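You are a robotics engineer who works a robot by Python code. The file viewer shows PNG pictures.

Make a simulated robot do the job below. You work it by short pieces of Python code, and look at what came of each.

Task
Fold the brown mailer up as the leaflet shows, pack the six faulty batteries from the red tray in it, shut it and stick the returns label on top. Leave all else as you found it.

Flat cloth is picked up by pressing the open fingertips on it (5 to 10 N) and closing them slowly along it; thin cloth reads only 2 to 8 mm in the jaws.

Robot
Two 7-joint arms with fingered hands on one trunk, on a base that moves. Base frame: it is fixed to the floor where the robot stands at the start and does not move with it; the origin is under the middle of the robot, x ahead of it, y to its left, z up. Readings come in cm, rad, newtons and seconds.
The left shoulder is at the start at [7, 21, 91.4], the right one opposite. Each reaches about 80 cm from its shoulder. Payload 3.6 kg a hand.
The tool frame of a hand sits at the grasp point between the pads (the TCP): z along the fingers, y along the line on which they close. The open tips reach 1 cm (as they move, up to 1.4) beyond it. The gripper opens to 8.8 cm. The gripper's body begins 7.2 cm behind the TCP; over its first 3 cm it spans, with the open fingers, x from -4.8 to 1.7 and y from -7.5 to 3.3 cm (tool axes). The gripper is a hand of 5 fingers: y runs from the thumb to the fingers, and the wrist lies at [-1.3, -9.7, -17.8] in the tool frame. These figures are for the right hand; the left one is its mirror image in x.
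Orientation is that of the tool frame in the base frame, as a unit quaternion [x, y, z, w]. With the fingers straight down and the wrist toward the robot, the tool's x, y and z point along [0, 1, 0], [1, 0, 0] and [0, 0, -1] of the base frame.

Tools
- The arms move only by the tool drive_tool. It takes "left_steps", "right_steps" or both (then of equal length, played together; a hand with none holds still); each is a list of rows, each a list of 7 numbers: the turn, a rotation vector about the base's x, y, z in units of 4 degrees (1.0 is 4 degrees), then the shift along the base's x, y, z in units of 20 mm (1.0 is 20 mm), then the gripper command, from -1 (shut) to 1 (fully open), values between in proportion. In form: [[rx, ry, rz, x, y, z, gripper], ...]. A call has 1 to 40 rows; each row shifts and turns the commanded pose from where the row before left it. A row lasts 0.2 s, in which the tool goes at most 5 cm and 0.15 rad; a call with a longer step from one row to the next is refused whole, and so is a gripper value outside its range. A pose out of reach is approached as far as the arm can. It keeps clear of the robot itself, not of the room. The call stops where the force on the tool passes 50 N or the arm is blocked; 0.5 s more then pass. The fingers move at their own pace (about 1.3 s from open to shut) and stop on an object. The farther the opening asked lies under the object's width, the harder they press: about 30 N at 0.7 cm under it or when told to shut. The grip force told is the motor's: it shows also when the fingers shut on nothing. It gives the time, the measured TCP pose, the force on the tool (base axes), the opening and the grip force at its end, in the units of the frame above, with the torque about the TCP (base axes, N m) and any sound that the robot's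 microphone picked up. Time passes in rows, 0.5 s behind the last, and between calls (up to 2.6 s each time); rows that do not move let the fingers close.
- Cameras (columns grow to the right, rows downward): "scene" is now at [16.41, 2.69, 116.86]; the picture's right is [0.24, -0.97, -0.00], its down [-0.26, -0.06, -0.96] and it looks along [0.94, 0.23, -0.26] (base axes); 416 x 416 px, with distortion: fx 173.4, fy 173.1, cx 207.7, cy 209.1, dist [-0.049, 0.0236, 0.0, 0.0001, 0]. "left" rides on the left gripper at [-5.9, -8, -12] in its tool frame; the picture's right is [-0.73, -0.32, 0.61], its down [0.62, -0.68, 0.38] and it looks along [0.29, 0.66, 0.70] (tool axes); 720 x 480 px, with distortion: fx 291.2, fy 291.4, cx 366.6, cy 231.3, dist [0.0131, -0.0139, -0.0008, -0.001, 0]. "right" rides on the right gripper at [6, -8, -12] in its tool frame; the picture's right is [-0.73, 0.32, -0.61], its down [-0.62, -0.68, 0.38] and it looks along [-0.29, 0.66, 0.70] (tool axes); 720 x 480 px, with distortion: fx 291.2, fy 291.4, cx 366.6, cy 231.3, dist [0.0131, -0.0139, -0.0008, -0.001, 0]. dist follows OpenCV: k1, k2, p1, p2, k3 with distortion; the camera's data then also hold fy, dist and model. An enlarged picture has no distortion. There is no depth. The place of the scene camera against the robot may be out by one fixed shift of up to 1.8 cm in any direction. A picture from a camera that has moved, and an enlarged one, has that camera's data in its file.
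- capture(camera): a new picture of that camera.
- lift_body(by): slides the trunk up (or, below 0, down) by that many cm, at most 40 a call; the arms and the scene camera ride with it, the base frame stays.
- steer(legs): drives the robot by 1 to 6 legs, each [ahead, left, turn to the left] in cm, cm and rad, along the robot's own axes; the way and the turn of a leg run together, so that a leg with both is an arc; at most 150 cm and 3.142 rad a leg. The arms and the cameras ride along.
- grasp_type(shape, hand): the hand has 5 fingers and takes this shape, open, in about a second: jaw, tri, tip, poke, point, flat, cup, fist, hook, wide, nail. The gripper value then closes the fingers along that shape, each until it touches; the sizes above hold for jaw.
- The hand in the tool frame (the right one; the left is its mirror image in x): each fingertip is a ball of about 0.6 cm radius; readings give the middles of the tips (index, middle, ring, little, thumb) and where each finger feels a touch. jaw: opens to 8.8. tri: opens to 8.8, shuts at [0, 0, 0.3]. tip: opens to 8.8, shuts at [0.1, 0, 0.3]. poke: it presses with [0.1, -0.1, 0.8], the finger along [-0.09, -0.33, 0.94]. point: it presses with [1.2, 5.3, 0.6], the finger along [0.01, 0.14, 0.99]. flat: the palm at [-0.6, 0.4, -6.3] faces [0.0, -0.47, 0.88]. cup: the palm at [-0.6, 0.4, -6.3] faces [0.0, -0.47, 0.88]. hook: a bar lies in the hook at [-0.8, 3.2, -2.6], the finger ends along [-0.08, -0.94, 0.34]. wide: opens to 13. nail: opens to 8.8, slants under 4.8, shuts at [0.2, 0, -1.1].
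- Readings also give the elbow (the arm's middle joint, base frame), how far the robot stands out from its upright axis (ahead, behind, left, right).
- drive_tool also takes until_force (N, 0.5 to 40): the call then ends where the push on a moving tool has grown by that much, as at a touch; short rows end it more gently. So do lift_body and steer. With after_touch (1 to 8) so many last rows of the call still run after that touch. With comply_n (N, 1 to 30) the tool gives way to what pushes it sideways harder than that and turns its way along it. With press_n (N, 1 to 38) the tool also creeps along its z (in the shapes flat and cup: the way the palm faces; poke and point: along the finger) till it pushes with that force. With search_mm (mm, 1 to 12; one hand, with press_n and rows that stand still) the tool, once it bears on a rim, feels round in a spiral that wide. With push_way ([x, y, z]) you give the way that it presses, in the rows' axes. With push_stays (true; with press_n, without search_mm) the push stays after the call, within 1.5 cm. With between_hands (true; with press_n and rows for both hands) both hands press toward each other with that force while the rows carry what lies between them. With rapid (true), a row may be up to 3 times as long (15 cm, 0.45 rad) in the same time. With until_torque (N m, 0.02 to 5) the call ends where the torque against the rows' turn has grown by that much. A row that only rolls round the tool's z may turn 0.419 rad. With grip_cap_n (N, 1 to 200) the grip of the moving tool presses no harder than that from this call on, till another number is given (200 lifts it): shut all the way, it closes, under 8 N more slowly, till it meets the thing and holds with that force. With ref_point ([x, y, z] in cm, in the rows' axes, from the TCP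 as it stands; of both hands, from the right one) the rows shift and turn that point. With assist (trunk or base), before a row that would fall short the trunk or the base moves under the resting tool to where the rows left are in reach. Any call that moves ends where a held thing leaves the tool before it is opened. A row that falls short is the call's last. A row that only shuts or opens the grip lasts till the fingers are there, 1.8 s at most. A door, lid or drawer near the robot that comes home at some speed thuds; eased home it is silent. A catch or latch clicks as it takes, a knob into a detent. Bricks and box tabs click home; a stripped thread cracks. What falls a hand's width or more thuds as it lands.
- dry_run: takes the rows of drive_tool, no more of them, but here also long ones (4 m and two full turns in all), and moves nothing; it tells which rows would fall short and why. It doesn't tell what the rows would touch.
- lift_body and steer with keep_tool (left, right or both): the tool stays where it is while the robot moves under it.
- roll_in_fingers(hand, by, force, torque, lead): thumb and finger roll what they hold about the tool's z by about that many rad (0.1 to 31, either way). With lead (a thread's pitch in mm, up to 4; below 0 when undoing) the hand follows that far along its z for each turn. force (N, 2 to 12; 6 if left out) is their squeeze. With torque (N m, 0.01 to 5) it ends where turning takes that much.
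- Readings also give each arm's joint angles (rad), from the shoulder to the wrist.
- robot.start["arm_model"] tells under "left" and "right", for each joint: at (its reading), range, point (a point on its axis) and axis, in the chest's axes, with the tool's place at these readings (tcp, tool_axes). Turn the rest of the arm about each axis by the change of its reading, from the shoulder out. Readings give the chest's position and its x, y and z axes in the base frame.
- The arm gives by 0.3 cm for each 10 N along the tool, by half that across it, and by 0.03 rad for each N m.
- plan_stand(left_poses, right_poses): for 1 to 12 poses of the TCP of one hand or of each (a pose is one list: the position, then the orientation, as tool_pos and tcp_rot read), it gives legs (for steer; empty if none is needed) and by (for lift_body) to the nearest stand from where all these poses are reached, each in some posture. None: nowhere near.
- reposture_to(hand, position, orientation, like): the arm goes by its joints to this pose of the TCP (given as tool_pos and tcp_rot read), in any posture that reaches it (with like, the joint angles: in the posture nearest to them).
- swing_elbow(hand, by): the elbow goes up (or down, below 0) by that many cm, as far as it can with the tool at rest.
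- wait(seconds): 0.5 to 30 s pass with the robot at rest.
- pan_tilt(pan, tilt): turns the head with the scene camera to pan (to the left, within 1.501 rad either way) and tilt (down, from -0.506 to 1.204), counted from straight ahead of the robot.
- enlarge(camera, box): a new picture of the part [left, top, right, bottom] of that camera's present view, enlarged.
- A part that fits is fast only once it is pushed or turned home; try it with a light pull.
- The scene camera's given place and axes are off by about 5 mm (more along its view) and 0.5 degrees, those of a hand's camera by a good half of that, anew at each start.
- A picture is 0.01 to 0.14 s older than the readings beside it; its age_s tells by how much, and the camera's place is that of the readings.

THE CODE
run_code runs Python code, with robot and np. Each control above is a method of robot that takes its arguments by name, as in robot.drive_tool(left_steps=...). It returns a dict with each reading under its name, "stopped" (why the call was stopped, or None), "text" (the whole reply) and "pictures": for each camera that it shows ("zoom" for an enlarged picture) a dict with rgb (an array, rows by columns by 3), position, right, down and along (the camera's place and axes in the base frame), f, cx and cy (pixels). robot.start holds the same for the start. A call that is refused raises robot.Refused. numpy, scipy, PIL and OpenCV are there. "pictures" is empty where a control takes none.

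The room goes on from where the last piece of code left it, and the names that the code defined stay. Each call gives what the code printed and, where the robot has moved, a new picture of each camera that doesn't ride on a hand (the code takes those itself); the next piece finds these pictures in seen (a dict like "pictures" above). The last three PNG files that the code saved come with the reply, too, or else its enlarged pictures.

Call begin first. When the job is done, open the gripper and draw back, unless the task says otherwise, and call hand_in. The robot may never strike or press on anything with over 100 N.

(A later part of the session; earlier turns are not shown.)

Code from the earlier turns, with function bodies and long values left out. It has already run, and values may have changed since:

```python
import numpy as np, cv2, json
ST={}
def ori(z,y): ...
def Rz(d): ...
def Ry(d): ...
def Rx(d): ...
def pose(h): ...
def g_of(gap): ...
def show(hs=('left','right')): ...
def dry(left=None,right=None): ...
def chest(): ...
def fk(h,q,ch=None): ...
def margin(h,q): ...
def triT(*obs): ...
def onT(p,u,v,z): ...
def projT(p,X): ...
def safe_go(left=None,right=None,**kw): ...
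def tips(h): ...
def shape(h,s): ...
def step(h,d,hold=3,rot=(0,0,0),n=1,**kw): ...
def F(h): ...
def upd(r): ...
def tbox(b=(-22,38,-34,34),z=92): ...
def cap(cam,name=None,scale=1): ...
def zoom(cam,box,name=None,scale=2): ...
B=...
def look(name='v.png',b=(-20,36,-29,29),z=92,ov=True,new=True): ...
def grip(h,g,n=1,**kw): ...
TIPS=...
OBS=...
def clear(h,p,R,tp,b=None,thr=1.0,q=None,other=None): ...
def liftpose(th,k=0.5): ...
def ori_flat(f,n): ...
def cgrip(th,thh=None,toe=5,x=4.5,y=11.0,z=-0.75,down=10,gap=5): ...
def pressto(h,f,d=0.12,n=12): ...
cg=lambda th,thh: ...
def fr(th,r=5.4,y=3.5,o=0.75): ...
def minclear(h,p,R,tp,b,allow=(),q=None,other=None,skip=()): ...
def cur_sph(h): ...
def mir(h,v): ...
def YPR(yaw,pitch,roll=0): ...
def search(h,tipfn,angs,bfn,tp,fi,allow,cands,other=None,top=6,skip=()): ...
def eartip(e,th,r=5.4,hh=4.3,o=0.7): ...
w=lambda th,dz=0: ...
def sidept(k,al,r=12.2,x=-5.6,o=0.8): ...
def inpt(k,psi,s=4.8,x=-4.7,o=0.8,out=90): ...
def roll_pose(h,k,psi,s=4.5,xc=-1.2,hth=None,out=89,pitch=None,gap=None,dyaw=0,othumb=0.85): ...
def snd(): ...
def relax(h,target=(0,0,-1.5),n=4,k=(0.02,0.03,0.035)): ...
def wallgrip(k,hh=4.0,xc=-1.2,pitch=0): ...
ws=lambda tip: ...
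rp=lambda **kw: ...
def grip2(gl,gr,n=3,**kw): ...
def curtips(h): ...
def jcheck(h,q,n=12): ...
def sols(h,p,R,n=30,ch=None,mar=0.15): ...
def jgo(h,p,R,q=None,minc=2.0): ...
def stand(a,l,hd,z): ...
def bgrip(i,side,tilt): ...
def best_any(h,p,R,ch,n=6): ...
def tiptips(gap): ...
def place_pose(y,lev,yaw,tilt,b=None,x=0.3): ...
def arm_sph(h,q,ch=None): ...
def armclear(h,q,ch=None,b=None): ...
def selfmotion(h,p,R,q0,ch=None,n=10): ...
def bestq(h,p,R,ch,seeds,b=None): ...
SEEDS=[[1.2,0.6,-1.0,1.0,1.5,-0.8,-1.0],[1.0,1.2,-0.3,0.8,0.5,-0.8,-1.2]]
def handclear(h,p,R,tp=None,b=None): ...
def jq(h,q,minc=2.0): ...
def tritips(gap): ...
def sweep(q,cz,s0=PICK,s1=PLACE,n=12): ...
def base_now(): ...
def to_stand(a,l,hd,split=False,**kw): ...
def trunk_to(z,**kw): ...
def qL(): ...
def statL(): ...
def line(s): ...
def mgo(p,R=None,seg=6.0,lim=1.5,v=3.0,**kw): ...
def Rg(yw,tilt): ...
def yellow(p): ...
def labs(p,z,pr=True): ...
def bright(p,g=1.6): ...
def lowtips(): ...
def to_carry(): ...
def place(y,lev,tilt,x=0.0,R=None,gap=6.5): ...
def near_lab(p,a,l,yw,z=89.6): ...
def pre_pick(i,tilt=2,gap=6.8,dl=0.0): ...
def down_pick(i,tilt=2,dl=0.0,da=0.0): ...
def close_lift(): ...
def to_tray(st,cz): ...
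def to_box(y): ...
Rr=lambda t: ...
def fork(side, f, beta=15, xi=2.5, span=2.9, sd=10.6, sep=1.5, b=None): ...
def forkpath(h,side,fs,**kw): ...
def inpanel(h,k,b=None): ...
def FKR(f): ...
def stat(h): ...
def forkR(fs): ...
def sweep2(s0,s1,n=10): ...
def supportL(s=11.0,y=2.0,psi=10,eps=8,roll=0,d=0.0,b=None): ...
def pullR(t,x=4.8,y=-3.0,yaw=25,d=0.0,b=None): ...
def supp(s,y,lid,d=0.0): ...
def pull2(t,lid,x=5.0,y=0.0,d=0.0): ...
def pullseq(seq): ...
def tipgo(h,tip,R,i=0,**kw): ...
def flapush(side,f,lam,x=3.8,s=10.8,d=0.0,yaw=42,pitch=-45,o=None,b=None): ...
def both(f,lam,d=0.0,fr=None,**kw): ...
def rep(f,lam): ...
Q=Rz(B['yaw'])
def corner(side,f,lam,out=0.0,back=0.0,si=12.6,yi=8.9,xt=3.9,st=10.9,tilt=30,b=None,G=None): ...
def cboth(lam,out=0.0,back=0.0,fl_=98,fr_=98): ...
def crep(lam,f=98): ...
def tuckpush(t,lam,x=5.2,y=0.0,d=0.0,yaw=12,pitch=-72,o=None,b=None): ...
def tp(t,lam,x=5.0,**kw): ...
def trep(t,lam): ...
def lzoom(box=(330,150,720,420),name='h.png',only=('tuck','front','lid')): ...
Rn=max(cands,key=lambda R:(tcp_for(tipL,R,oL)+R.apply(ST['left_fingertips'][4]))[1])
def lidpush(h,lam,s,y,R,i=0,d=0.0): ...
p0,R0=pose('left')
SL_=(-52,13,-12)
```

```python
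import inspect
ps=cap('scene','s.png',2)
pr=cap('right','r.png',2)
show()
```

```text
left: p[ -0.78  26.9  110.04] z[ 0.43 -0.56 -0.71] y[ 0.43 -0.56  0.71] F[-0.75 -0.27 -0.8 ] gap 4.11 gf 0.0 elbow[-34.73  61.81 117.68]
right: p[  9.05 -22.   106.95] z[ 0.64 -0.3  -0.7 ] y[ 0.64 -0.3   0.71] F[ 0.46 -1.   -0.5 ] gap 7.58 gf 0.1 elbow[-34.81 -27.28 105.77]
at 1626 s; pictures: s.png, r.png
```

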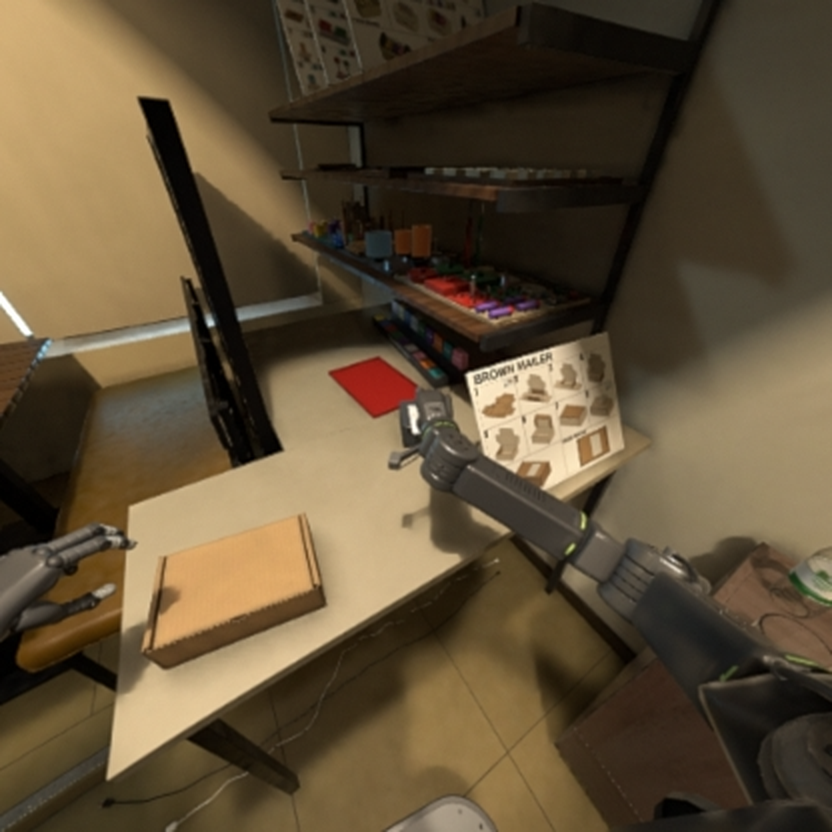

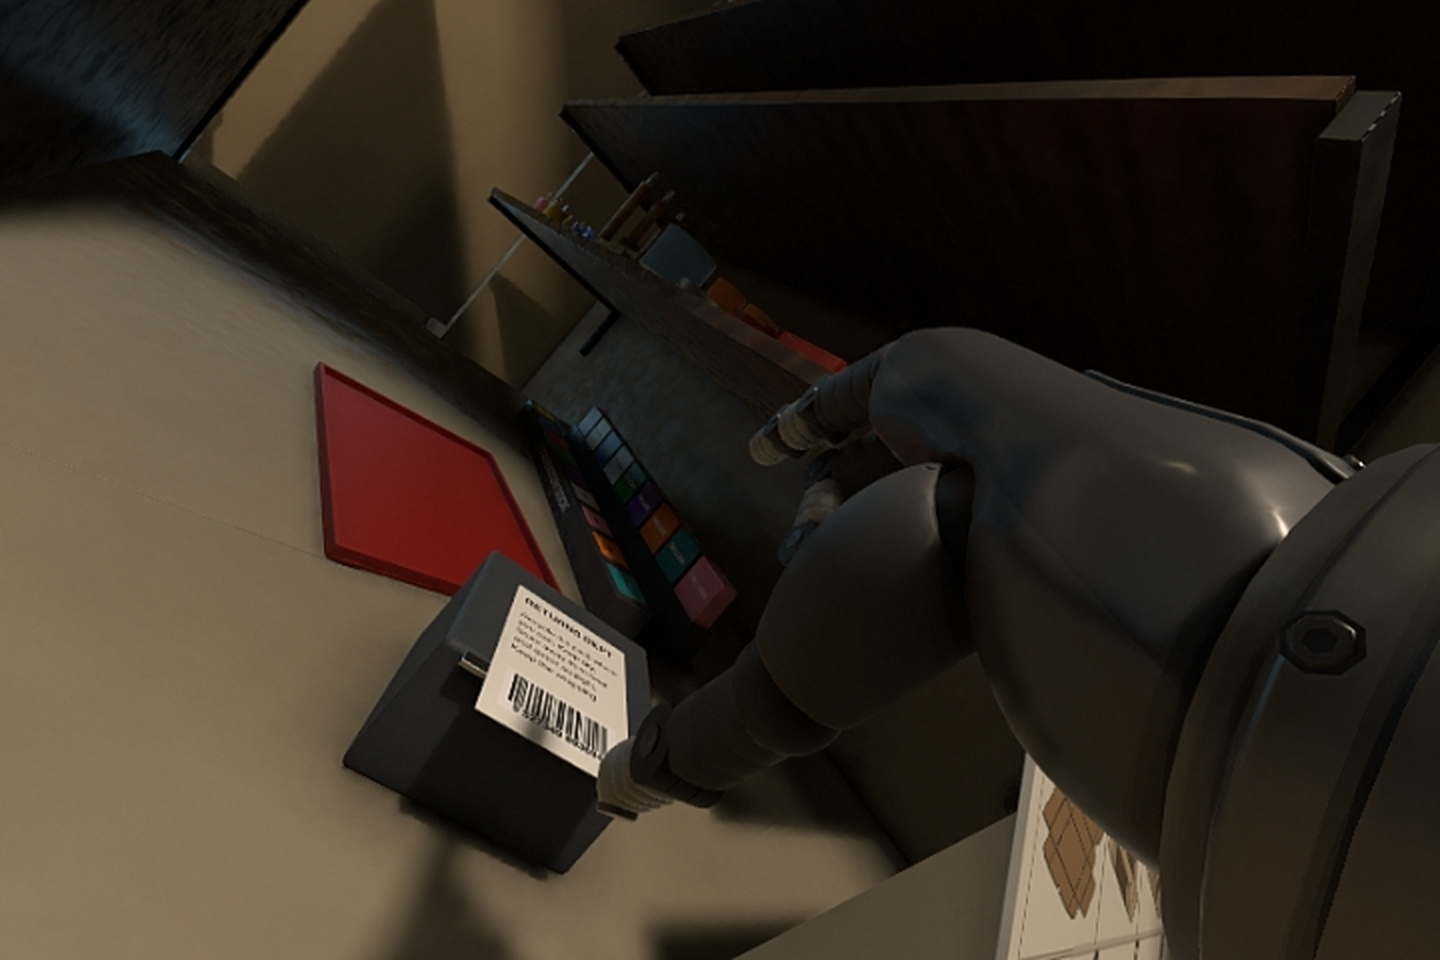

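```python
z1=zoom('right',[160,250,360,450],'z1.png',2)
print(z1['rgb'].shape)
zl=zoom('scene',[228,160,322,254],'zl.png',2)
ch=chest()
for p,R in [((9,-14,105),YPR(-25,-45)),((3,-12,103),YPR(-25,-50)),((5,-28,106),YPR(-10,-45)),((12,-14,108),YPR(-40,-35)),((5,-10,101),YPR(-35,-55)),((16,-22,110),YPR(-25,-30))]:
    print(p,dry(right=(np.array(p,float),R))['text'][:200], minclear('right',np.array(p,float),R,tiptips(7.6),B))
```

```text
(482, 720, 3)
every row is in reach
right fingertips at the last pose, as now bent (base frame): [[107.8, 4.9, 108.4], [103.7, -0.4, 107.6], [104.1, -1.8, 107.9], [104.5, -2.8, 108.3], [102.8, -0.2, 101.5]]
(9, -14, 105) every row is in reach
right fingertips at the last pose, as now bent (base frame): [[107.8, 4.9, 108.4], [103.7, -0.4, 107.6], [104.1, -1.8, 107.9], [104.5, -2.8, 108.3], [102.8, -0.2, 101.5]] (9, '')
every row is in reach
right fingertips at the last pose, as now bent (base frame): [[103.7, -0.3, 106.7], [99.7, -5.5, 105.3], [100.1, -6.9, 105.6], [100.4, -8.0, 105.9], [99.1, -4.9, 99.2]]
(3, -12, 103) every row is in reach
right fingertips at the last pose, as now bent (base frame): [[103.7, -0.3, 106.7], [99.7, -5.5, 105.3], [100.1, -6.9, 105.6], [100.4, -8.0, 105.9], [99.1, -4.9, 99.2]] (9, '')
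right hand would fall short: row 1 (row 1: joint 5 at its end (1 is at the shoulder); short by 5.2 cm and 0.192 rad; another posture of the arm reaches the last pose; with assist the robot looks for a place from which the rows are in reach)
right fingertips at the last pose, as now bent (base frame): [[118.9, -3.0, 109.4], [116.3, -9.1, 108.6], [117.1, -10.4, 108.9], [117.7, -11.3, 109.3], [115.4, -9.2, 102.5]]
(5, -28, 106) right hand would fall short: row 1 (row 1: joint 5 at its end (1 is at the shoulder); short by 5.2 cm and 0.192 rad; another posture of the arm reaches the last pose; with assist the robot looks for a (-1.45, 'leaflet/f2')
every row is in reach
right fingertips at the last pose, as now bent (base frame): [[109.8, 7.2, 110.7], [104.5, 3.2, 111.1], [104.6, 1.7, 111.5], [104.7, 0.7, 111.9], [102.7, 3.1, 105.1]]
(12, -14, 108) every row is in reach
right fingertips at the last pose, as now bent (base frame): [[109.8, 7.2, 110.7], [104.5, 3.2, 111.1], [104.6, 1.7, 111.5], [104.7, 0.7, 111.9], [102.7, 3.1, 105.1]] (9, '')
every row is in reach
right fingertips at the last pose, as now bent (base frame): [[102.6, 1.6, 104.9], [97.8, -2.7, 103.0], [98.0, -4.2, 103.2], [98.1, -5.4, 103.5], [97.9, -1.8, 96.9]]
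(5, -10, 101) every row is in reach
right fingertips at the last pose, as now bent (base frame): [[102.6, 1.6, 104.9], [97.8, -2.7, 103.0], [98.0, -4.2, 103.2], [98.1, -5.4, 103.5], [97.9, -1.8, 96.9]] (4.36, 'sR/cam')
every row is in reach
right fingertips at the last pose, as now bent (base frame): [[118.2, 9.3, 112.3], [114.1, 4.1, 113.3], [114.6, 2.8, 113.8], [115.1, 1.8, 114.2], [112.1, 3.2, 107.5]]
(16, -22, 110) every row is in reach
right fingertips at the last pose, as now bent (base frame): [[118.2, 9.3, 112.3], [114.1, 4.1, 113.3], [114.6, 2.8, 113.8], [115.1, 1.8, 114.2], [112.1, 3.2, 107.5]] (6.25, 'leaflet/palm')
at 1632 s; pictures: scene, z1.png, zl.png
```

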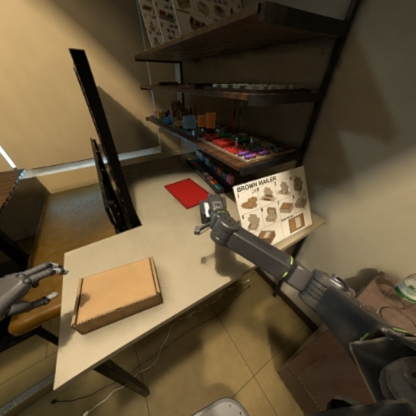

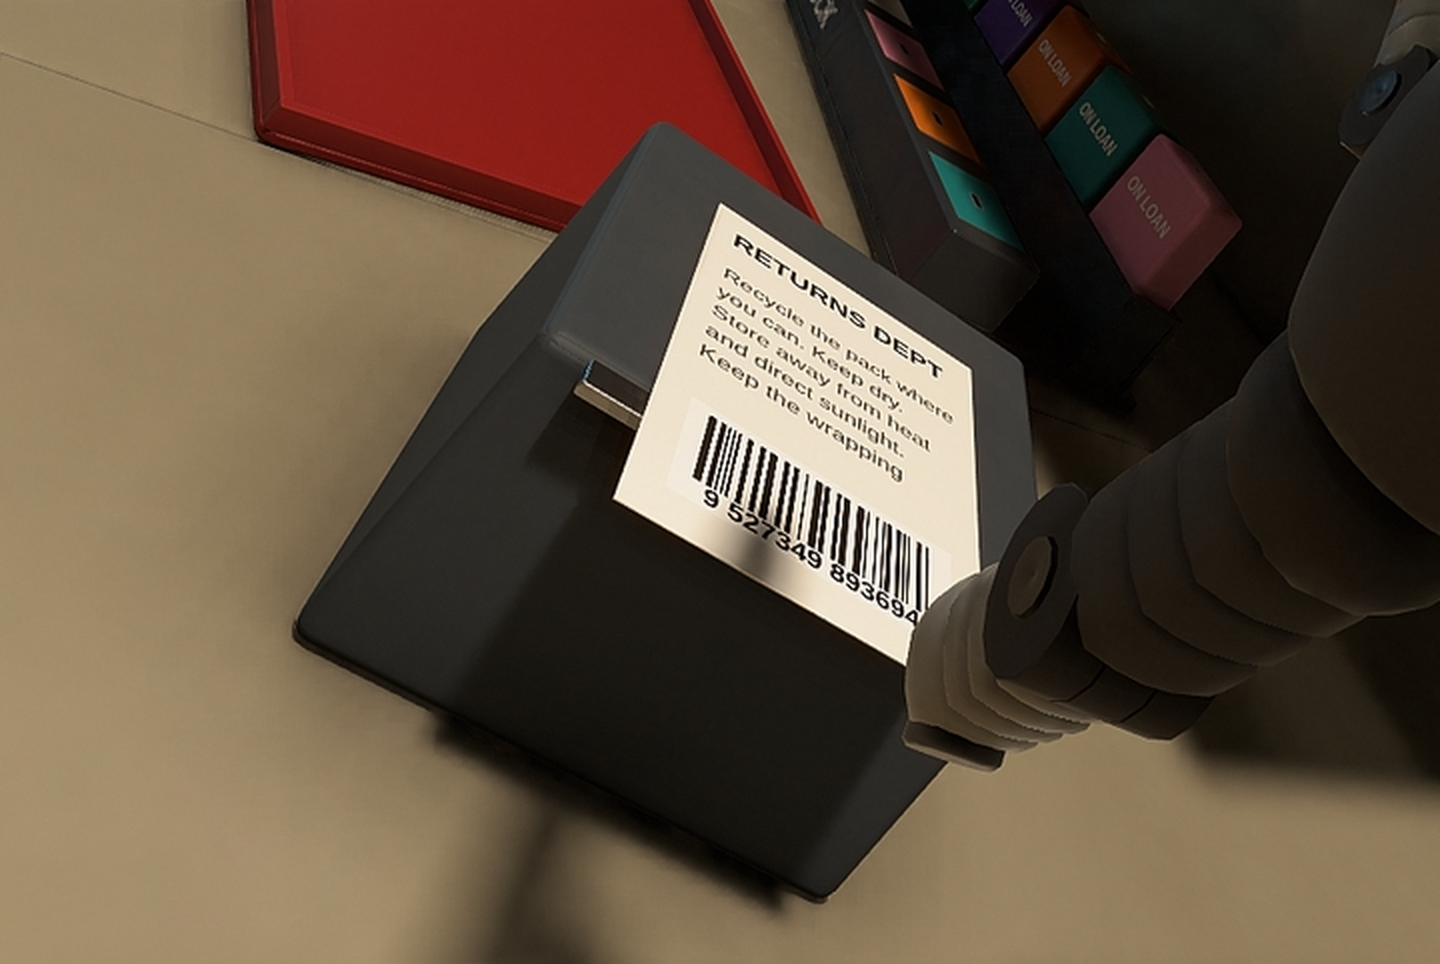

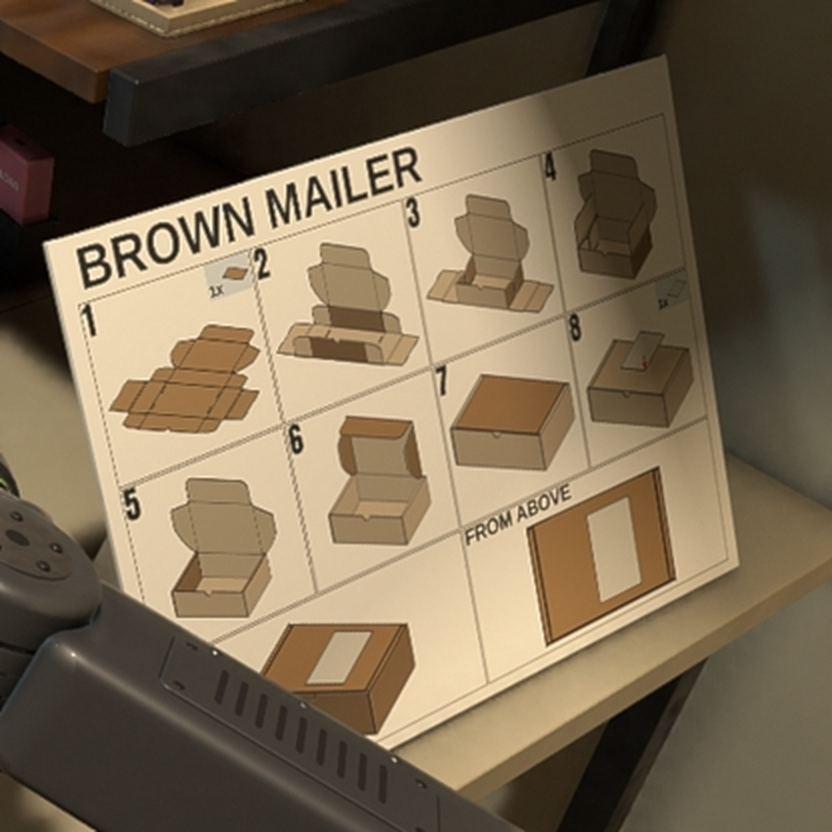

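```python
safe_go(right=(np.array([12,-14,108.]),YPR(-45,-45)),hold=2)
stat('right')
pr2=cap('right','r.png',2)
c=projT(pr2,[(17,-28,95)])[0];print(c)
z2=zoom('right',[c[0]-100,c[1]-100,c[0]+100,min(480,c[1]+100)],'z2.png',2)
```

```text
>> right joints allow a turn about the tool's z of: [0.524, -0.698]
right: p[ 11.88 -14.1  107.96] z[ 0.5  -0.5  -0.71] y[ 0.51 -0.5   0.71] F[-0.7   0.18 -0.1 ] gap 7.58 gf 0.0 elbow[-27.94 -13.12 104.03]
   right q [ 0.7   0.06 -0.63  1.47  2.31  1.36 -2.05] margin 0.05 elbow [-27.94 -13.12 104.03] arm (15.5, 'table5') hand (9, '')
[297.42 362.62]
at 1637 s; pictures: scene, r.png, z2.png
```

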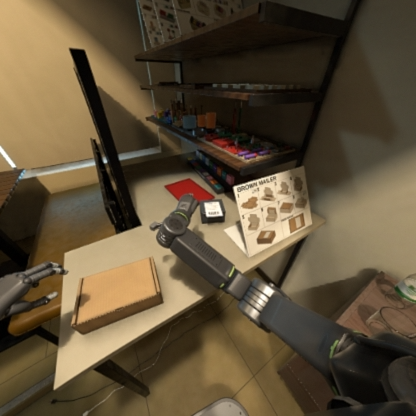

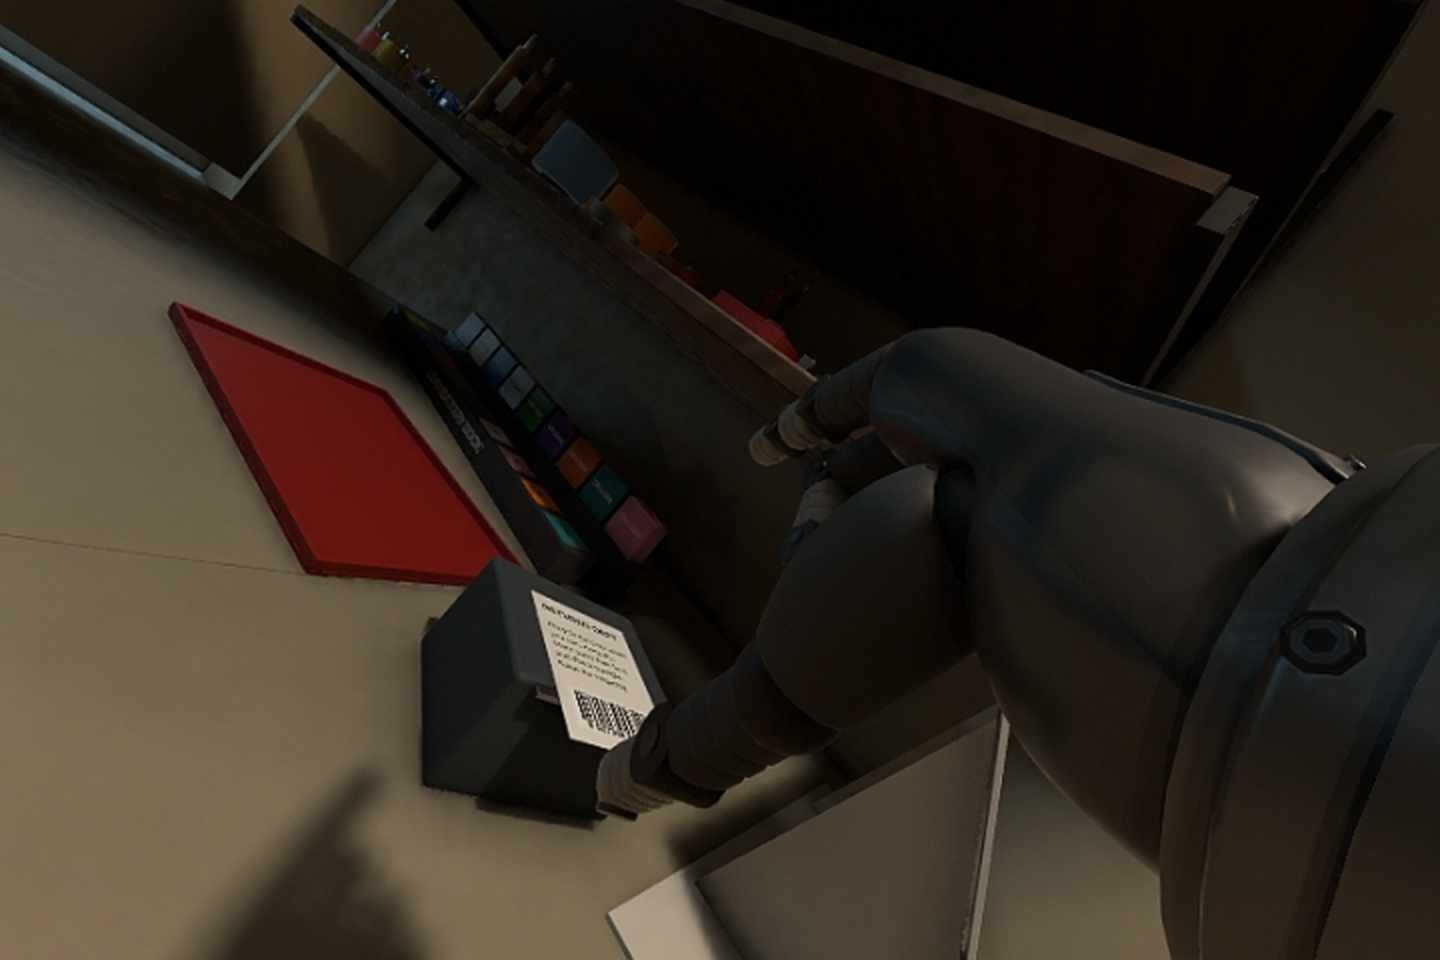

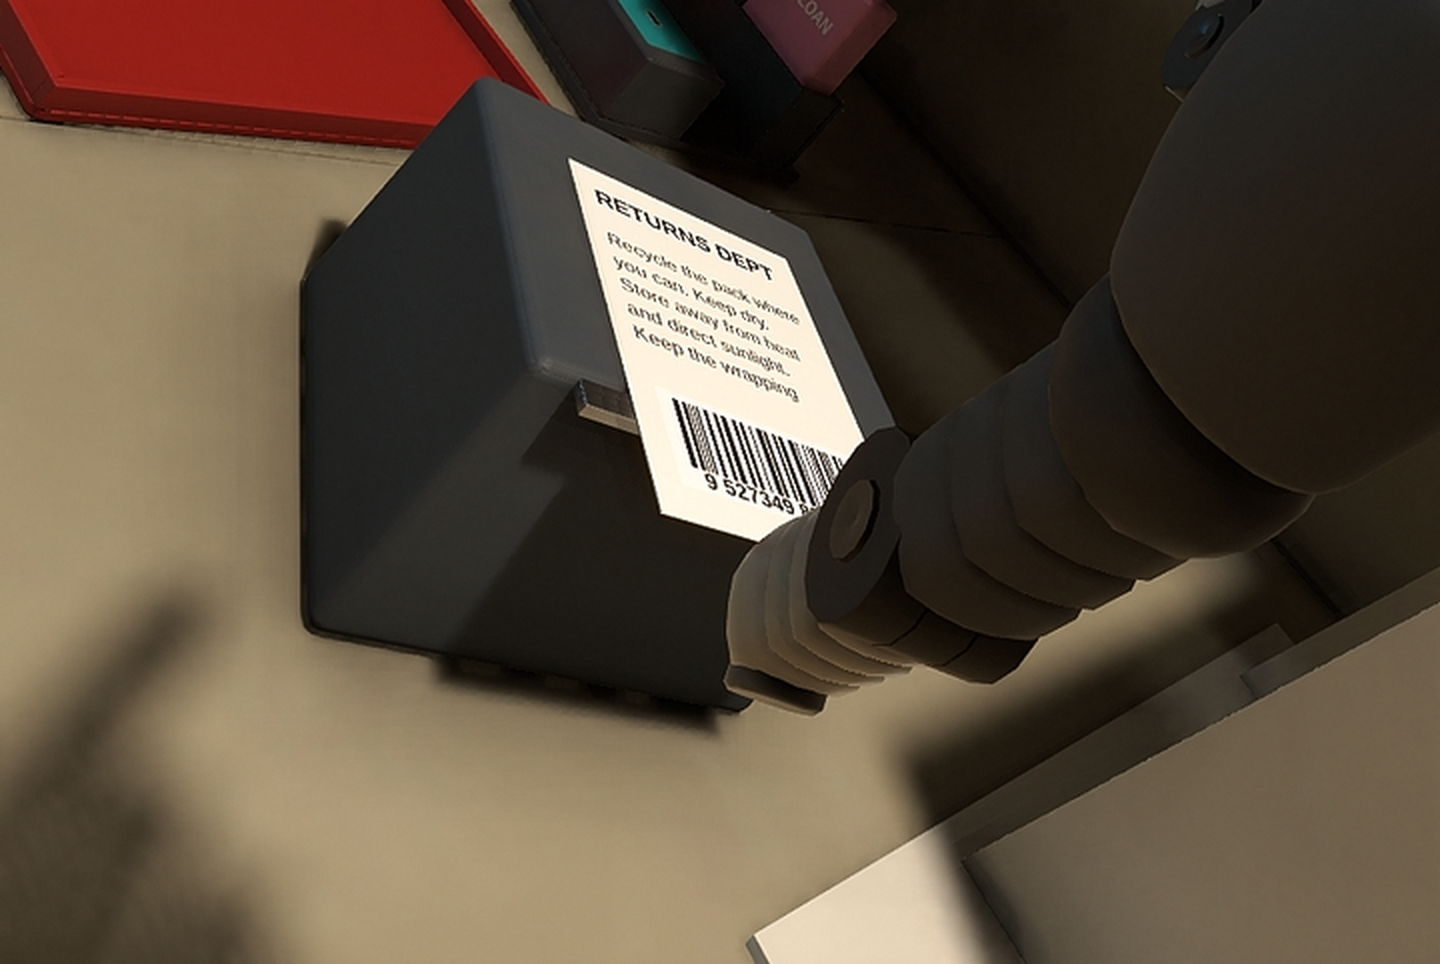

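```python
def h2(u,v): return ((u+0.5)/2-0.5,(v+0.5)/2-0.5)
pts={'FL':((721,204),(568,158)),'FR':((971,369),(785,259)),'NL':((613,497),(661,514)),'barNLtop':((583,381),(582,403)),'barNLbot':((574,394),(577,416)),'barFL':((593,359),(579,380)),'dispBL':((295,640),(306,632))}
LB={}
for k,(a,b) in pts.items():
    X,e=triT((z1,*h2(*a)),(z2,*h2(*b)));LB[k]=X;print(k,X,e)
print('w',np.linalg.norm(LB['FL']-LB['FR']),'len',np.linalg.norm(LB['FL']-LB['NL']))
d=LB['FL']-LB['NL'];print('yaw',np.degrees(np.arctan2(d[1],d[0])),'slope',np.degrees(np.arctan2(d[2],np.hypot(d[0],d[1]))))
d=LB['FL']-LB['FR'];print('yaw',np.degrees(np.arctan2(d[1],d[0]))-90,'slope',np.degrees(np.arctan2(d[2],np.hypot(d[0],d[1]))))
zs1=zoom('scene',[190,185,240,235],'zs1.png',2)
```

```text
FL [ 26.86 -29.71  95.43] [0.06, 0.06]
FR [ 23.54 -36.65  95.54] [0.05, 0.05]
NL [ 16.19 -24.64  95.47] [0.05, 0.05]
barNLtop [ 19.14 -24.74  95.25] [0.05, 0.05]
barNLbot [ 19.   -24.68  95.05] [0.05, 0.05]
barFL [ 19.66 -24.95  95.35] [0.04, 0.04]
dispBL [ 20.26 -24.44  87.67] [0.04, 0.04]
w 7.698622911610659 len 11.814799167109184
yaw -25.409773121153382 slope -0.16361955300354802
yaw -25.53392974964011 slope -0.8152953506514382
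at 1639 s; pictures: zs1.png
```

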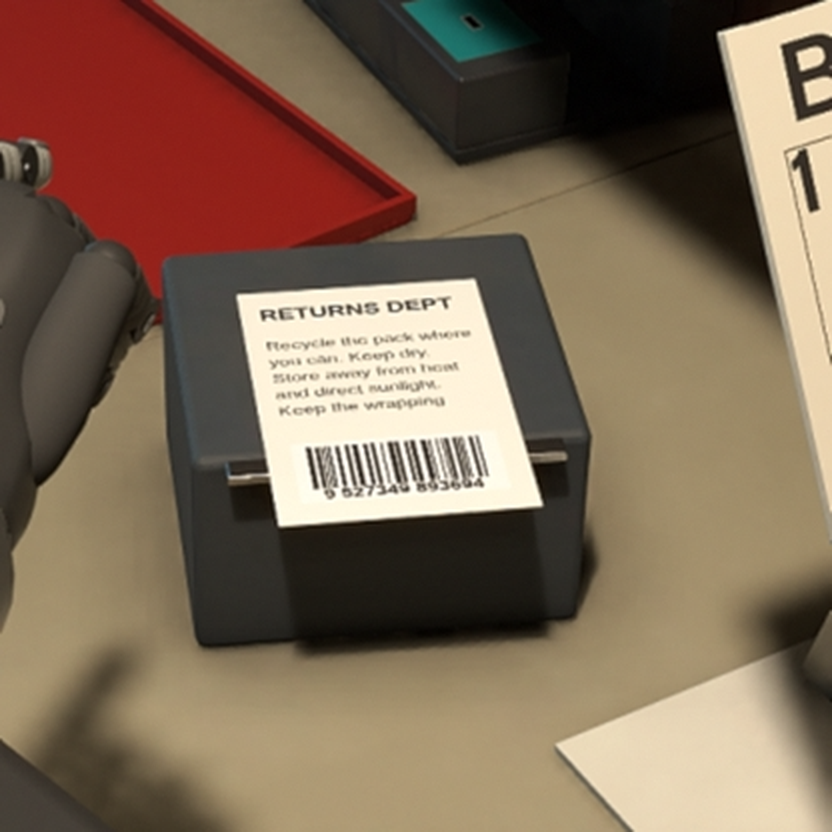

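```python
pts3={'FL':(237,294),'FR':(475,279),'NL':(280,526),'NR':(541,507)}
for k in ('FL','FR','NL'):
    a,b=pts[k];X,e=triT((z1,*h2(*a)),(z2,*h2(*b)),(zs1,*h2(*pts3[k])));print(k,X,e,'scene on z',onT(zs1,*h2(*pts3[k]),95.5))
print(onT(zs1,*h2(*pts3['NR']),95.5))
print(TIPS)
print(OBS,SEEDS)
print([j['range'] for j in robot.start['arm_model']['right']['joints']] if 'joints' in robot.start['arm_model']['right'] else robot.start['arm_model']['right'])
```

```text
FL [ 27.45 -30.22  95.26] [0.22, 0.2, 0.32] scene on z [ 27.65 -30.26  95.5 ]
FR [ 23.92 -37.06  95.47] [0.19, 0.17, 0.3] scene on z [ 24.34 -37.24  95.5 ]
NL [ 16.55 -25.04  95.39] [0.29, 0.22, 0.46] scene on z [ 17.05 -25.36  95.5 ]
[ 13.79 -32.27  95.5 ]
{'jaw': array([[ 0.5,  4.9,  0.2],
       [-0.9,  5. ,  0.3],
       [-2.3,  5. ,  0. ],
       [-3.6,  4.8, -1.6],
       [ 0. , -5. ,  0.1]]), 'shut': array([[ 0.5,  0.6,  0.3],
       [-0.9,  0.6,  0.3],
       [-2.3,  0.6,  0. ],
       [-3.6,  0.8, -1. ],
       [ 0. , -0.7,  0.3]]), 'flat': array([[ 0.9 ,  7.79, -1.67],
       [-0.92,  8.95, -1.62],
       [-2.66,  8.24, -2.  ],
       [-4.57,  6.27, -3.11],
       [ 3.35,  4.78, -4.05]]), 'point': array([[ 1.24,  5.69, -0.12],
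       [-0.83, -0.71, -4.34],
       [-2.05, -0.74, -4.87],
       [-3.3 , -0.97, -5.02],
       [ 1.5 ,  2.72, -2.36]]), 'poke': array([[ 0.23,  0.39,  0.46],
       [-0.82, -0.12, -3.85],
       [-2.13, -0.54, -4.27],
       [-3.32, -0.71, -4.61],
       [ 1.01,  0.02, -3.22]]), 'tip': array([[ 0.  ,  4.9 ,  0.2 ],
       [-0.84, -0.29, -3.69],
       [-2.15, -0.56, -4.39],
       [-3.22, -0.58, -4.88],
       [ 0.1 , -4.9 ,  0.2 ]]), 'tri': array([[ 0.7 ,  4.9 ,  0.3 ],
       [-0.85,  5.  ,  0.4 ],
       [-2.14, -0.6 , -4.4 ],
       [-3.07, -0.72, -4.9 ],
       [ 0.  , -5.  ,  0.1 ]])}
{'table': ([-12, -80, 84.5], [35.5, 36, 88.15]), 'desk': ([35, -80, 84.5], [120, 2.5, 88.15]), 'partition': ([35.5, 2.5, 60], [120, 14, 170]), 'disp': ([15.5, -38, 88], [31, -24, 96.5]), 'shelf': ([7, -80, 115], [120, -37, 170]), 'dock': ([36, -62, 88], [100, -44.5, 98]), 'wall': ([-200, -100, 0], [200, -81, 250]), 'cabinet': ([-200, -100, 0], [-42, -41, 90]), 'bottle': ([-70, -85, 80], [-42, -55, 112])} [[1.2, 0.6, -1.0, 1.0, 1.5, -0.8, -1.0], [1.0, 1.2, -0.3, 0.8, 0.5, -0.8, -1.2]]
{'at': [2.56022, 0.64141, -2.00015, 1.39155, -1.26013, 1.41145, -2.47592], 'range': [[-1.15192, 2.96706], [-0.40143, 2.56563], [-2.56563, 2.56563], [0.03491, 2.51327], [-2.86234, 2.86234], [-1.41372, 1.41372], [-3.00197, 3.00197]], 'point': [[6.75, -14.23, 0.03], [6.75, -21.02, 0.03], [10.79, -26.53, 6.21], [22.08, -37.26, 21.28], [29.65, -33.66, 26.28], [43.78, -21.58, 33.09], [47.11, -21.58, 28.71]], 'axis': [[0.0, -1.0, 0.0001], [0.8372, 0.0, -0.5469], [0.4382, -0.5983, 0.6708], [-0.625, 0.3335, 0.7058], [0.7138, 0.6102, 0.3438], [-0.492, 0.7862, -0.374], [0.6054, 0.0002, -0.7959]], 'slides': [False, False, False, False, False, False, False], 'tcp': [53.55, -20.31, 15.35], 'tool_axes': [[-0.0005, 1.0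, -0.0001], [1.0, 0.0005, 0.0045], [0.0045, -0.0001, -1.0]]}
at 1639 s; pictures: none, as the robot has not moved
```

```python
LY=-25.5;uL=Rz(LY).apply([1,0,0]);vL=Rz(LY).apply([0,1,0])
NC=LB['NL']-vL*3.85;NC[2]=95.5;print('near centre',NC)
def UP(yaw,down=0,roll=0): return Rz(yaw)*Ry(down)*Rx(roll)*ori([1,0,0],[0,0,-1])
OBS_bak=dict(OBS)
ch=chest();print(ch[0])
seeds=[[0.7,0.3,-0.63,1.5,2.3,1.0,1.1],[0.64,0.59,-0.7,1.77,2.78,1.04,1.1],[0.6,0.5,-0.5,1.6,-0.5,-0.9,-2.0],[0.6,0.3,0,1.6,0,0,-2.5],[0.6,0.3,0,1.6,2,0.5,1.5]]
for yaw in (-25.5,-35,-45):
  for dn in (0,10):
    R=UP(yaw,dn);p=NC+uL*1.0
    print(yaw,dn,bestq('right',p,R,ch,seeds,B),clear('right',p,R,tritips(3),B,thr=5))
```

```text
near centre [ 14.53 -28.11  95.5 ]
[-51.39  13.61 125.96]
-25.5 0 (5.6, 0.56, (5.6, 'leaflet0'), array([ 0.83,  0.42, -0.82,  1.07,  0.13, -0.85, -2.22])) table/f0:2.8 table/f1:2.4 table/f2:3.3 table/f3:3.9 table/palm:4.2 disp/f0:-0.5 disp/f1:-0.6 disp/f2:1.6 disp/f3:1.9 disp/palm:4.6 disp/thumb:0.4 leaflet/cam:0.1
-25.5 10 (4.8, 0.49, (4.8, 'leaflet0'), array([ 1.05,  0.49, -1.15,  1.01,  0.52, -0.92, -2.22])) table/f0:3.5 table/f1:3.1 table/f2:4.0 table/f3:4.7 disp/f0:-0.2 disp/f1:-0.6 disp/f2:2.0 disp/f3:2.3 disp/palm:4.8 disp/thumb:0.4 leaflet/cam:-0.7
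-35 0 (5.8, 0.58, (7.4, 'leaflet1'), array([ 1.35,  0.42, -1.93,  0.98,  0.53, -0.83, -1.47])) table/f0:2.8 table/f1:2.4 table/f2:3.3 table/f3:3.9 table/palm:4.2 disp/f0:-0.4 disp/f1:-0.6 disp/f2:1.0 disp/f3:1.2 disp/palm:3.8 disp/thumb:0.4 leaflet/cam:2.5
-35 10 (5.9, 0.59, (6.6, 'leaflet1'), array([ 1.39,  0.42, -1.91,  0.93,  0.86, -0.83, -1.74])) table/f0:3.5 table/f1:3.1 table/f2:4.0 table/f3:4.7 disp/f0:-0.1 disp/f1:-0.6 disp/f2:1.4 disp/f3:1.6 disp/palm:4.1 disp/thumb:0.4 leaflet/cam:1.5
-45 0 (5.0, 0.5, (9.4, 'leaflet1'), array([ 1.37,  0.29, -2.04,  0.82,  0.68, -0.92, -1.38])) table/f0:2.8 table/f1:2.4 table/f2:3.3 table/f3:3.9 table/palm:4.2 disp/f0:-0.2 disp/f1:-0.6 disp/f2:0.3 disp/f3:0.5 disp/palm:3.1 disp/thumb:0.4 leaflet/cam:4.9
-45 10 (5.2, 0.52, (8.3, 'leaflet1'), array([ 1.41,  0.29, -2.01,  0.77,  0.97, -0.9 , -1.63])) table/f0:3.5 table/f1:3.1 table/f2:4.0 table/f3:4.7 disp/f0:0.0 disp/f1:-0.6 disp/f2:0.6 disp/f3:0.9 disp/palm:3.3 disp/thumb:0.4 leaflet/cam:3.7
at 1639 s; pictures: none, as the robot has not moved
```

```python
OBS['disp']=([17.3,-39,88],[31,-23.5,96])
shape('right','tri')
grip('right',g_of(4.0))
RG=UP(-40,0);zG=RG.apply([0,0,1])
pg=NC+uL*1.1
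ppre=pg-zG*12+[0,0,9]
ch=chest()
b=bestq('right',ppre,RG,ch,seeds,B);print(b)
print(clear('right',ppre,RG,tritips(4),B,thr=8))
for q in selfmotion('right',ppre,RG,b[3],ch)[::2]:
    print(np.round(q,2),round(margin('right',q),2),armclear('right',q),jcheck('right',q,n=20))
```

```text
>> right joints allow a turn about the tool's z of: [0.524, -0.698]
right: p[ 11.84 -14.03 107.99] z[ 0.5  -0.5  -0.71] y[ 0.51 -0.5   0.71] F[-0.42  0.59 -0.4 ] gap 4.03 gf 0.1 elbow[-27.94 -13.12 104.03]
(1.2, 0.12, (15.6, 'table4'), array([ 0.46, -0.26, -0.02,  1.68,  2.48,  1.3 ,  0.42]))

[ 0.46 -0.26 -0.02  1.68  2.48  1.3   0.42] 0.11 (15.6, 'table4') (8.55, 'leaflet/thumb')
[ 0.48 -0.07 -0.2   1.68  2.62  1.41  0.59] 0.0 (15.4, 'table4') (8.55, 'leaflet/thumb')
[ 0.48 -0.07 -0.2   1.68  2.61  1.41  0.59] 0.0 (15.4, 'table4') (8.55, 'leaflet/thumb')
[ 0.48 -0.07 -0.2   1.68  2.61  1.41  0.59] 0.0 (15.4, 'table4') (8.55, 'leaflet/thumb')
[ 0.48 -0.07 -0.2   1.68  2.61  1.41  0.59] 0.0 (15.4, 'table4') (8.55, 'leaflet/thumb')
[ 0.48 -0.07 -0.2   1.68  2.61  1.41  0.59] 0.0 (15.4, 'table4') (8.55, 'leaflet/thumb')
[ 0.47 -0.4   0.11  1.68  2.39  1.2   0.3 ] 0.0 (16.1, 'table4') (8.55, 'leaflet/thumb')
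[ 0.47 -0.4   0.11  1.68  2.39  1.21  0.31] 0.0 (16.1, 'table4') (8.55, 'leaflet/thumb')
[ 0.47 -0.4   0.11  1.68  2.39  1.21  0.31] 0.0 (16.1, 'table4') (8.55, 'leaflet/thumb')
[ 0.47 -0.4   0.11  1.68  2.39  1.21  0.31] 0.0 (16.1, 'table4') (8.55, 'leaflet/thumb')
[ 0.47 -0.4   0.11  1.68  2.39  1.21  0.31] 0.0 (16.1, 'table4') (8.55, 'leaflet/thumb')
at 1645 s; pictures: scene
```

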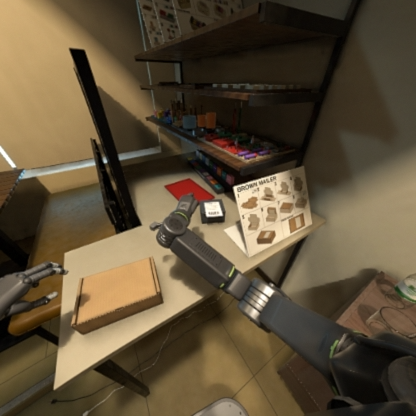

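```python
seeds2=[[1.35,0.42,-1.93,0.98,0.53,-0.83,-1.47],[0.83,0.42,-0.82,1.07,0.13,-0.85,-2.22],[0.46,-0.26,-0.02,1.68,2.48,1.3,0.42]]
a0,l0,h0=base_now()
for z in (126,132,138):
    ch2=stand(a0,l0,h0,z)
    for back,up in ((0,0),(5,0),(6,4),(8,7)):
        p=pg-zG*back+[0,0,up]
        print(z,back,up,bestq('right',p,RG,ch2,seeds2,B))
```

```text
126 0 0 (5.4, 0.54, (8.4, 'leaflet1'), array([ 1.34,  0.35, -1.95,  0.88,  0.59, -0.87, -1.44]))
126 5 0 (3.9, 0.39, (11.6, 'leaflet1'), array([ 1.44,  0.42, -2.09,  1.2 ,  0.56, -1.02, -1.23]))
126 6 4 (3.5, 0.35, (13.1, 'leaflet1'), array([ 1.58,  0.44, -2.18,  1.34,  0.65, -1.07, -1.19]))
126 8 7 (2.7, 0.27, (15.2, 'leaflet1'), array([ 1.68,  0.46, -2.2 ,  1.49,  0.69, -1.14, -1.16]))
132 0 0 (5.3, 0.53, (9.2, 'leaflet0'), array([ 0.9 ,  0.15, -0.8 ,  0.57, -0.19, -0.78, -1.89]))
132 5 0 (4.7, 0.47, (12.4, 'leaflet0'), array([ 0.6 ,  0.07, -0.34,  0.99, -0.49, -0.93, -2.15]))
132 6 4 (3.9, 0.39, (13.2, 'leaflet1'), array([ 1.4 ,  0.4 , -2.1 ,  1.19,  0.52, -1.03, -1.18]))
132 8 7 (3.3, 0.33, (15.5, 'leaflet1'), array([ 1.55,  0.41, -2.24,  1.37,  0.61, -1.08, -1.08]))
138 0 0 (-9, None, None, None)
138 5 0 (6.1, 0.61, (12.4, 'leaflet0'), array([ 1.05,  0.22, -1.83,  0.66,  0.3 , -0.8 , -1.28]))
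138 6 4 (4.8, 0.48, (13.6, 'leaflet0'), array([ 0.61,  0.13, -0.5 ,  0.97, -0.44, -0.93, -2.01]))
138 8 7 (4.0, 0.4, (15.7, 'leaflet0'), array([ 0.48,  0.  , -0.24,  1.19, -0.56, -1.  , -2.25]))
at 1645 s; pictures: none, as the robot has not moved
```

```python
ch=chest()
p=pg-zG*7+[0,0,5]
cands=[]
for q0 in seeds2[:2]+[[0.6,0.07,-0.34,1.2,-0.49,-0.93,-2.15]]:
    for q in selfmotion('right',p,RG,q0,ch):
        cands.append((round(margin('right',q),2),tuple(np.round(q,2))))
cands=sorted(set(cands),key=lambda c:c[1][2])
for m,q in cands[::3]:
    q=np.array(q);print(m,q,armclear('right',q),jcheck('right',q,n=24),fk('right',q)[2][3])
```

```text
0.0 [ 1.81  0.27 -2.57  1.41  0.83 -0.93 -0.94] (14.4, 'leaflet0') (-1.07, 'r2R/palm') [-21.4  -20.88 130.8 ]
0.25 [ 1.69  0.4  -2.31  1.41  0.71 -1.05 -1.1 ] (14.3, 'leaflet1') (-0.78, 'lid/f0') [-22.65 -24.   127.59]
0.26 [ 1.55  0.49 -2.07  1.41  0.6  -1.15 -1.24] (13.8, 'leaflet1') (0.06, 'lid/f0') [-23.96 -26.   124.1 ]
0.2 [ 1.42  0.54 -1.86  1.41  0.5  -1.22 -1.35] (13.5, 'leaflet1') (0.86, 'sR/f0') [-25.12 -26.99 121.09]
0.16 [ 1.33  0.56 -1.7   1.41  0.43 -1.26 -1.44] (13.4, 'leaflet1') (2.13, 'sR/f0') [-25.86 -27.31 119.15]
0.12 [ 1.23  0.56 -1.55  1.41  0.35 -1.29 -1.52] (13.6, 'leaflet1') (2.97, 'sR/f0') [-26.51 -27.16 116.93]
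0.1 [ 1.13  0.55 -1.39  1.41  0.28 -1.32 -1.61] (13.6, 'leaflet2') (4.13, 'sR/f0') [-27.2  -26.78 114.75]
0.07 [ 1.03  0.53 -1.24  1.41  0.2  -1.34 -1.7 ] (13.6, 'leaflet2') (5.11, 'sR/f0') [-27.94 -26.16 112.54]
0.06 [ 0.94  0.5  -1.09  1.41  0.12 -1.35 -1.79] (13.6, 'leaflet1') (5.63, 'disp/f1') [-28.62 -25.32 110.55]
0.05 [ 0.85  0.45 -0.94  1.41  0.03 -1.36 -1.89] (13.8, 'leaflet1') (5.56, 'disp/f1') [-29.24 -23.95 108.45]
0.05 [ 0.78  0.39 -0.79  1.41 -0.06 -1.36 -1.99] (13.9, 'leaflet1') (5.24, 'disp/f1') [-29.62 -22.37 106.78]
0.07 [ 0.71  0.32 -0.65  1.41 -0.15 -1.35 -2.09] (14.1, 'leaflet1') (5.11, 'disp/f1') [-30.1  -20.46 105.07]
0.09 [ 0.65  0.24 -0.52  1.41 -0.24 -1.33 -2.2 ] (14.3, 'leaflet0') (5.06, 'disp/f1') [-30.51 -18.24 103.59]
0.12 [ 0.61  0.14 -0.39  1.41 -0.33 -1.3  -2.3 ] (13.9, 'table4') (5.16, 'disp/f0') [-30.51 -15.48 102.57]
0.18 [ 0.56 -0.01 -0.19  1.41 -0.47 -1.23 -2.46] (13.3, 'table4') (5.03, 'disp/f0') [-30.65 -11.32 101.58]
0.24 [ 0.55 -0.16 -0.    1.41 -0.6  -1.15 -2.61] (13.4, 'table4') (5.07, 'disp/f1') [-30.23  -7.29 101.74]
0.08 [ 0.56 -0.32  0.2   1.41 -0.72 -1.05 -2.76] (13.7, 'table4') (5.11, 'disp/f1') [-29.69  -3.1  102.73]
0.01 [ 0.58 -0.4   0.3   1.41 -0.77 -0.99 -2.83] (14.2, 'table4') (5.33, 'disp/f1') [-29.27  -1.09 103.64]
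at 1645 s; pictures: none, as the robot has not moved
```

```python
jgo('right',p,RG,np.array([0.56,-0.01,-0.19,1.41,-0.47,-1.23,-2.46]),minc=3.5)
stat('right');print(np.round(ST['right_fingertips'],2))
pr3=cap('right','r.png',2)
c=projT(pr3,[NC+uL*4])[0];print(c)
z3=zoom('right',[c[0]-110,c[1]-90,c[0]+110,min(480,c[1]+90)],'z3.png',2)
```

```text
jgo [ 0.56 -0.01 -0.19  1.41 -0.47 -1.23 -2.46] clear (6.0, 'disp/f1')
right: p[ 10.16 -24.12 100.6 ] z[ 0.77 -0.64  0.  ] y[-0.   -0.01 -1.  ] F[-0.01  0.32 -0.3 ] gap 4.03 gf 0.1 elbow[-30.87 -12.98 101.58]
   q [0.564, 0.037, -0.243, 1.431, -0.438, -1.258, -2.424]
   right q [ 0.56  0.04 -0.24  1.43 -0.44 -1.26 -2.42] margin 0.16 elbow [-30.87 -12.98 101.58] arm (13.6, 'table4') hand (6.13, 'disp/f1')
[[ 0.71  2.56  0.27]
 [-0.82  2.55  0.26]
 [-2.14 -0.57 -4.7 ]
 [-3.11 -0.71 -5.2 ]
 [ 0.   -2.69  0.19]]
[319.91 274.04]
at 1648 s; pictures: scene, r.png, z3.png
```

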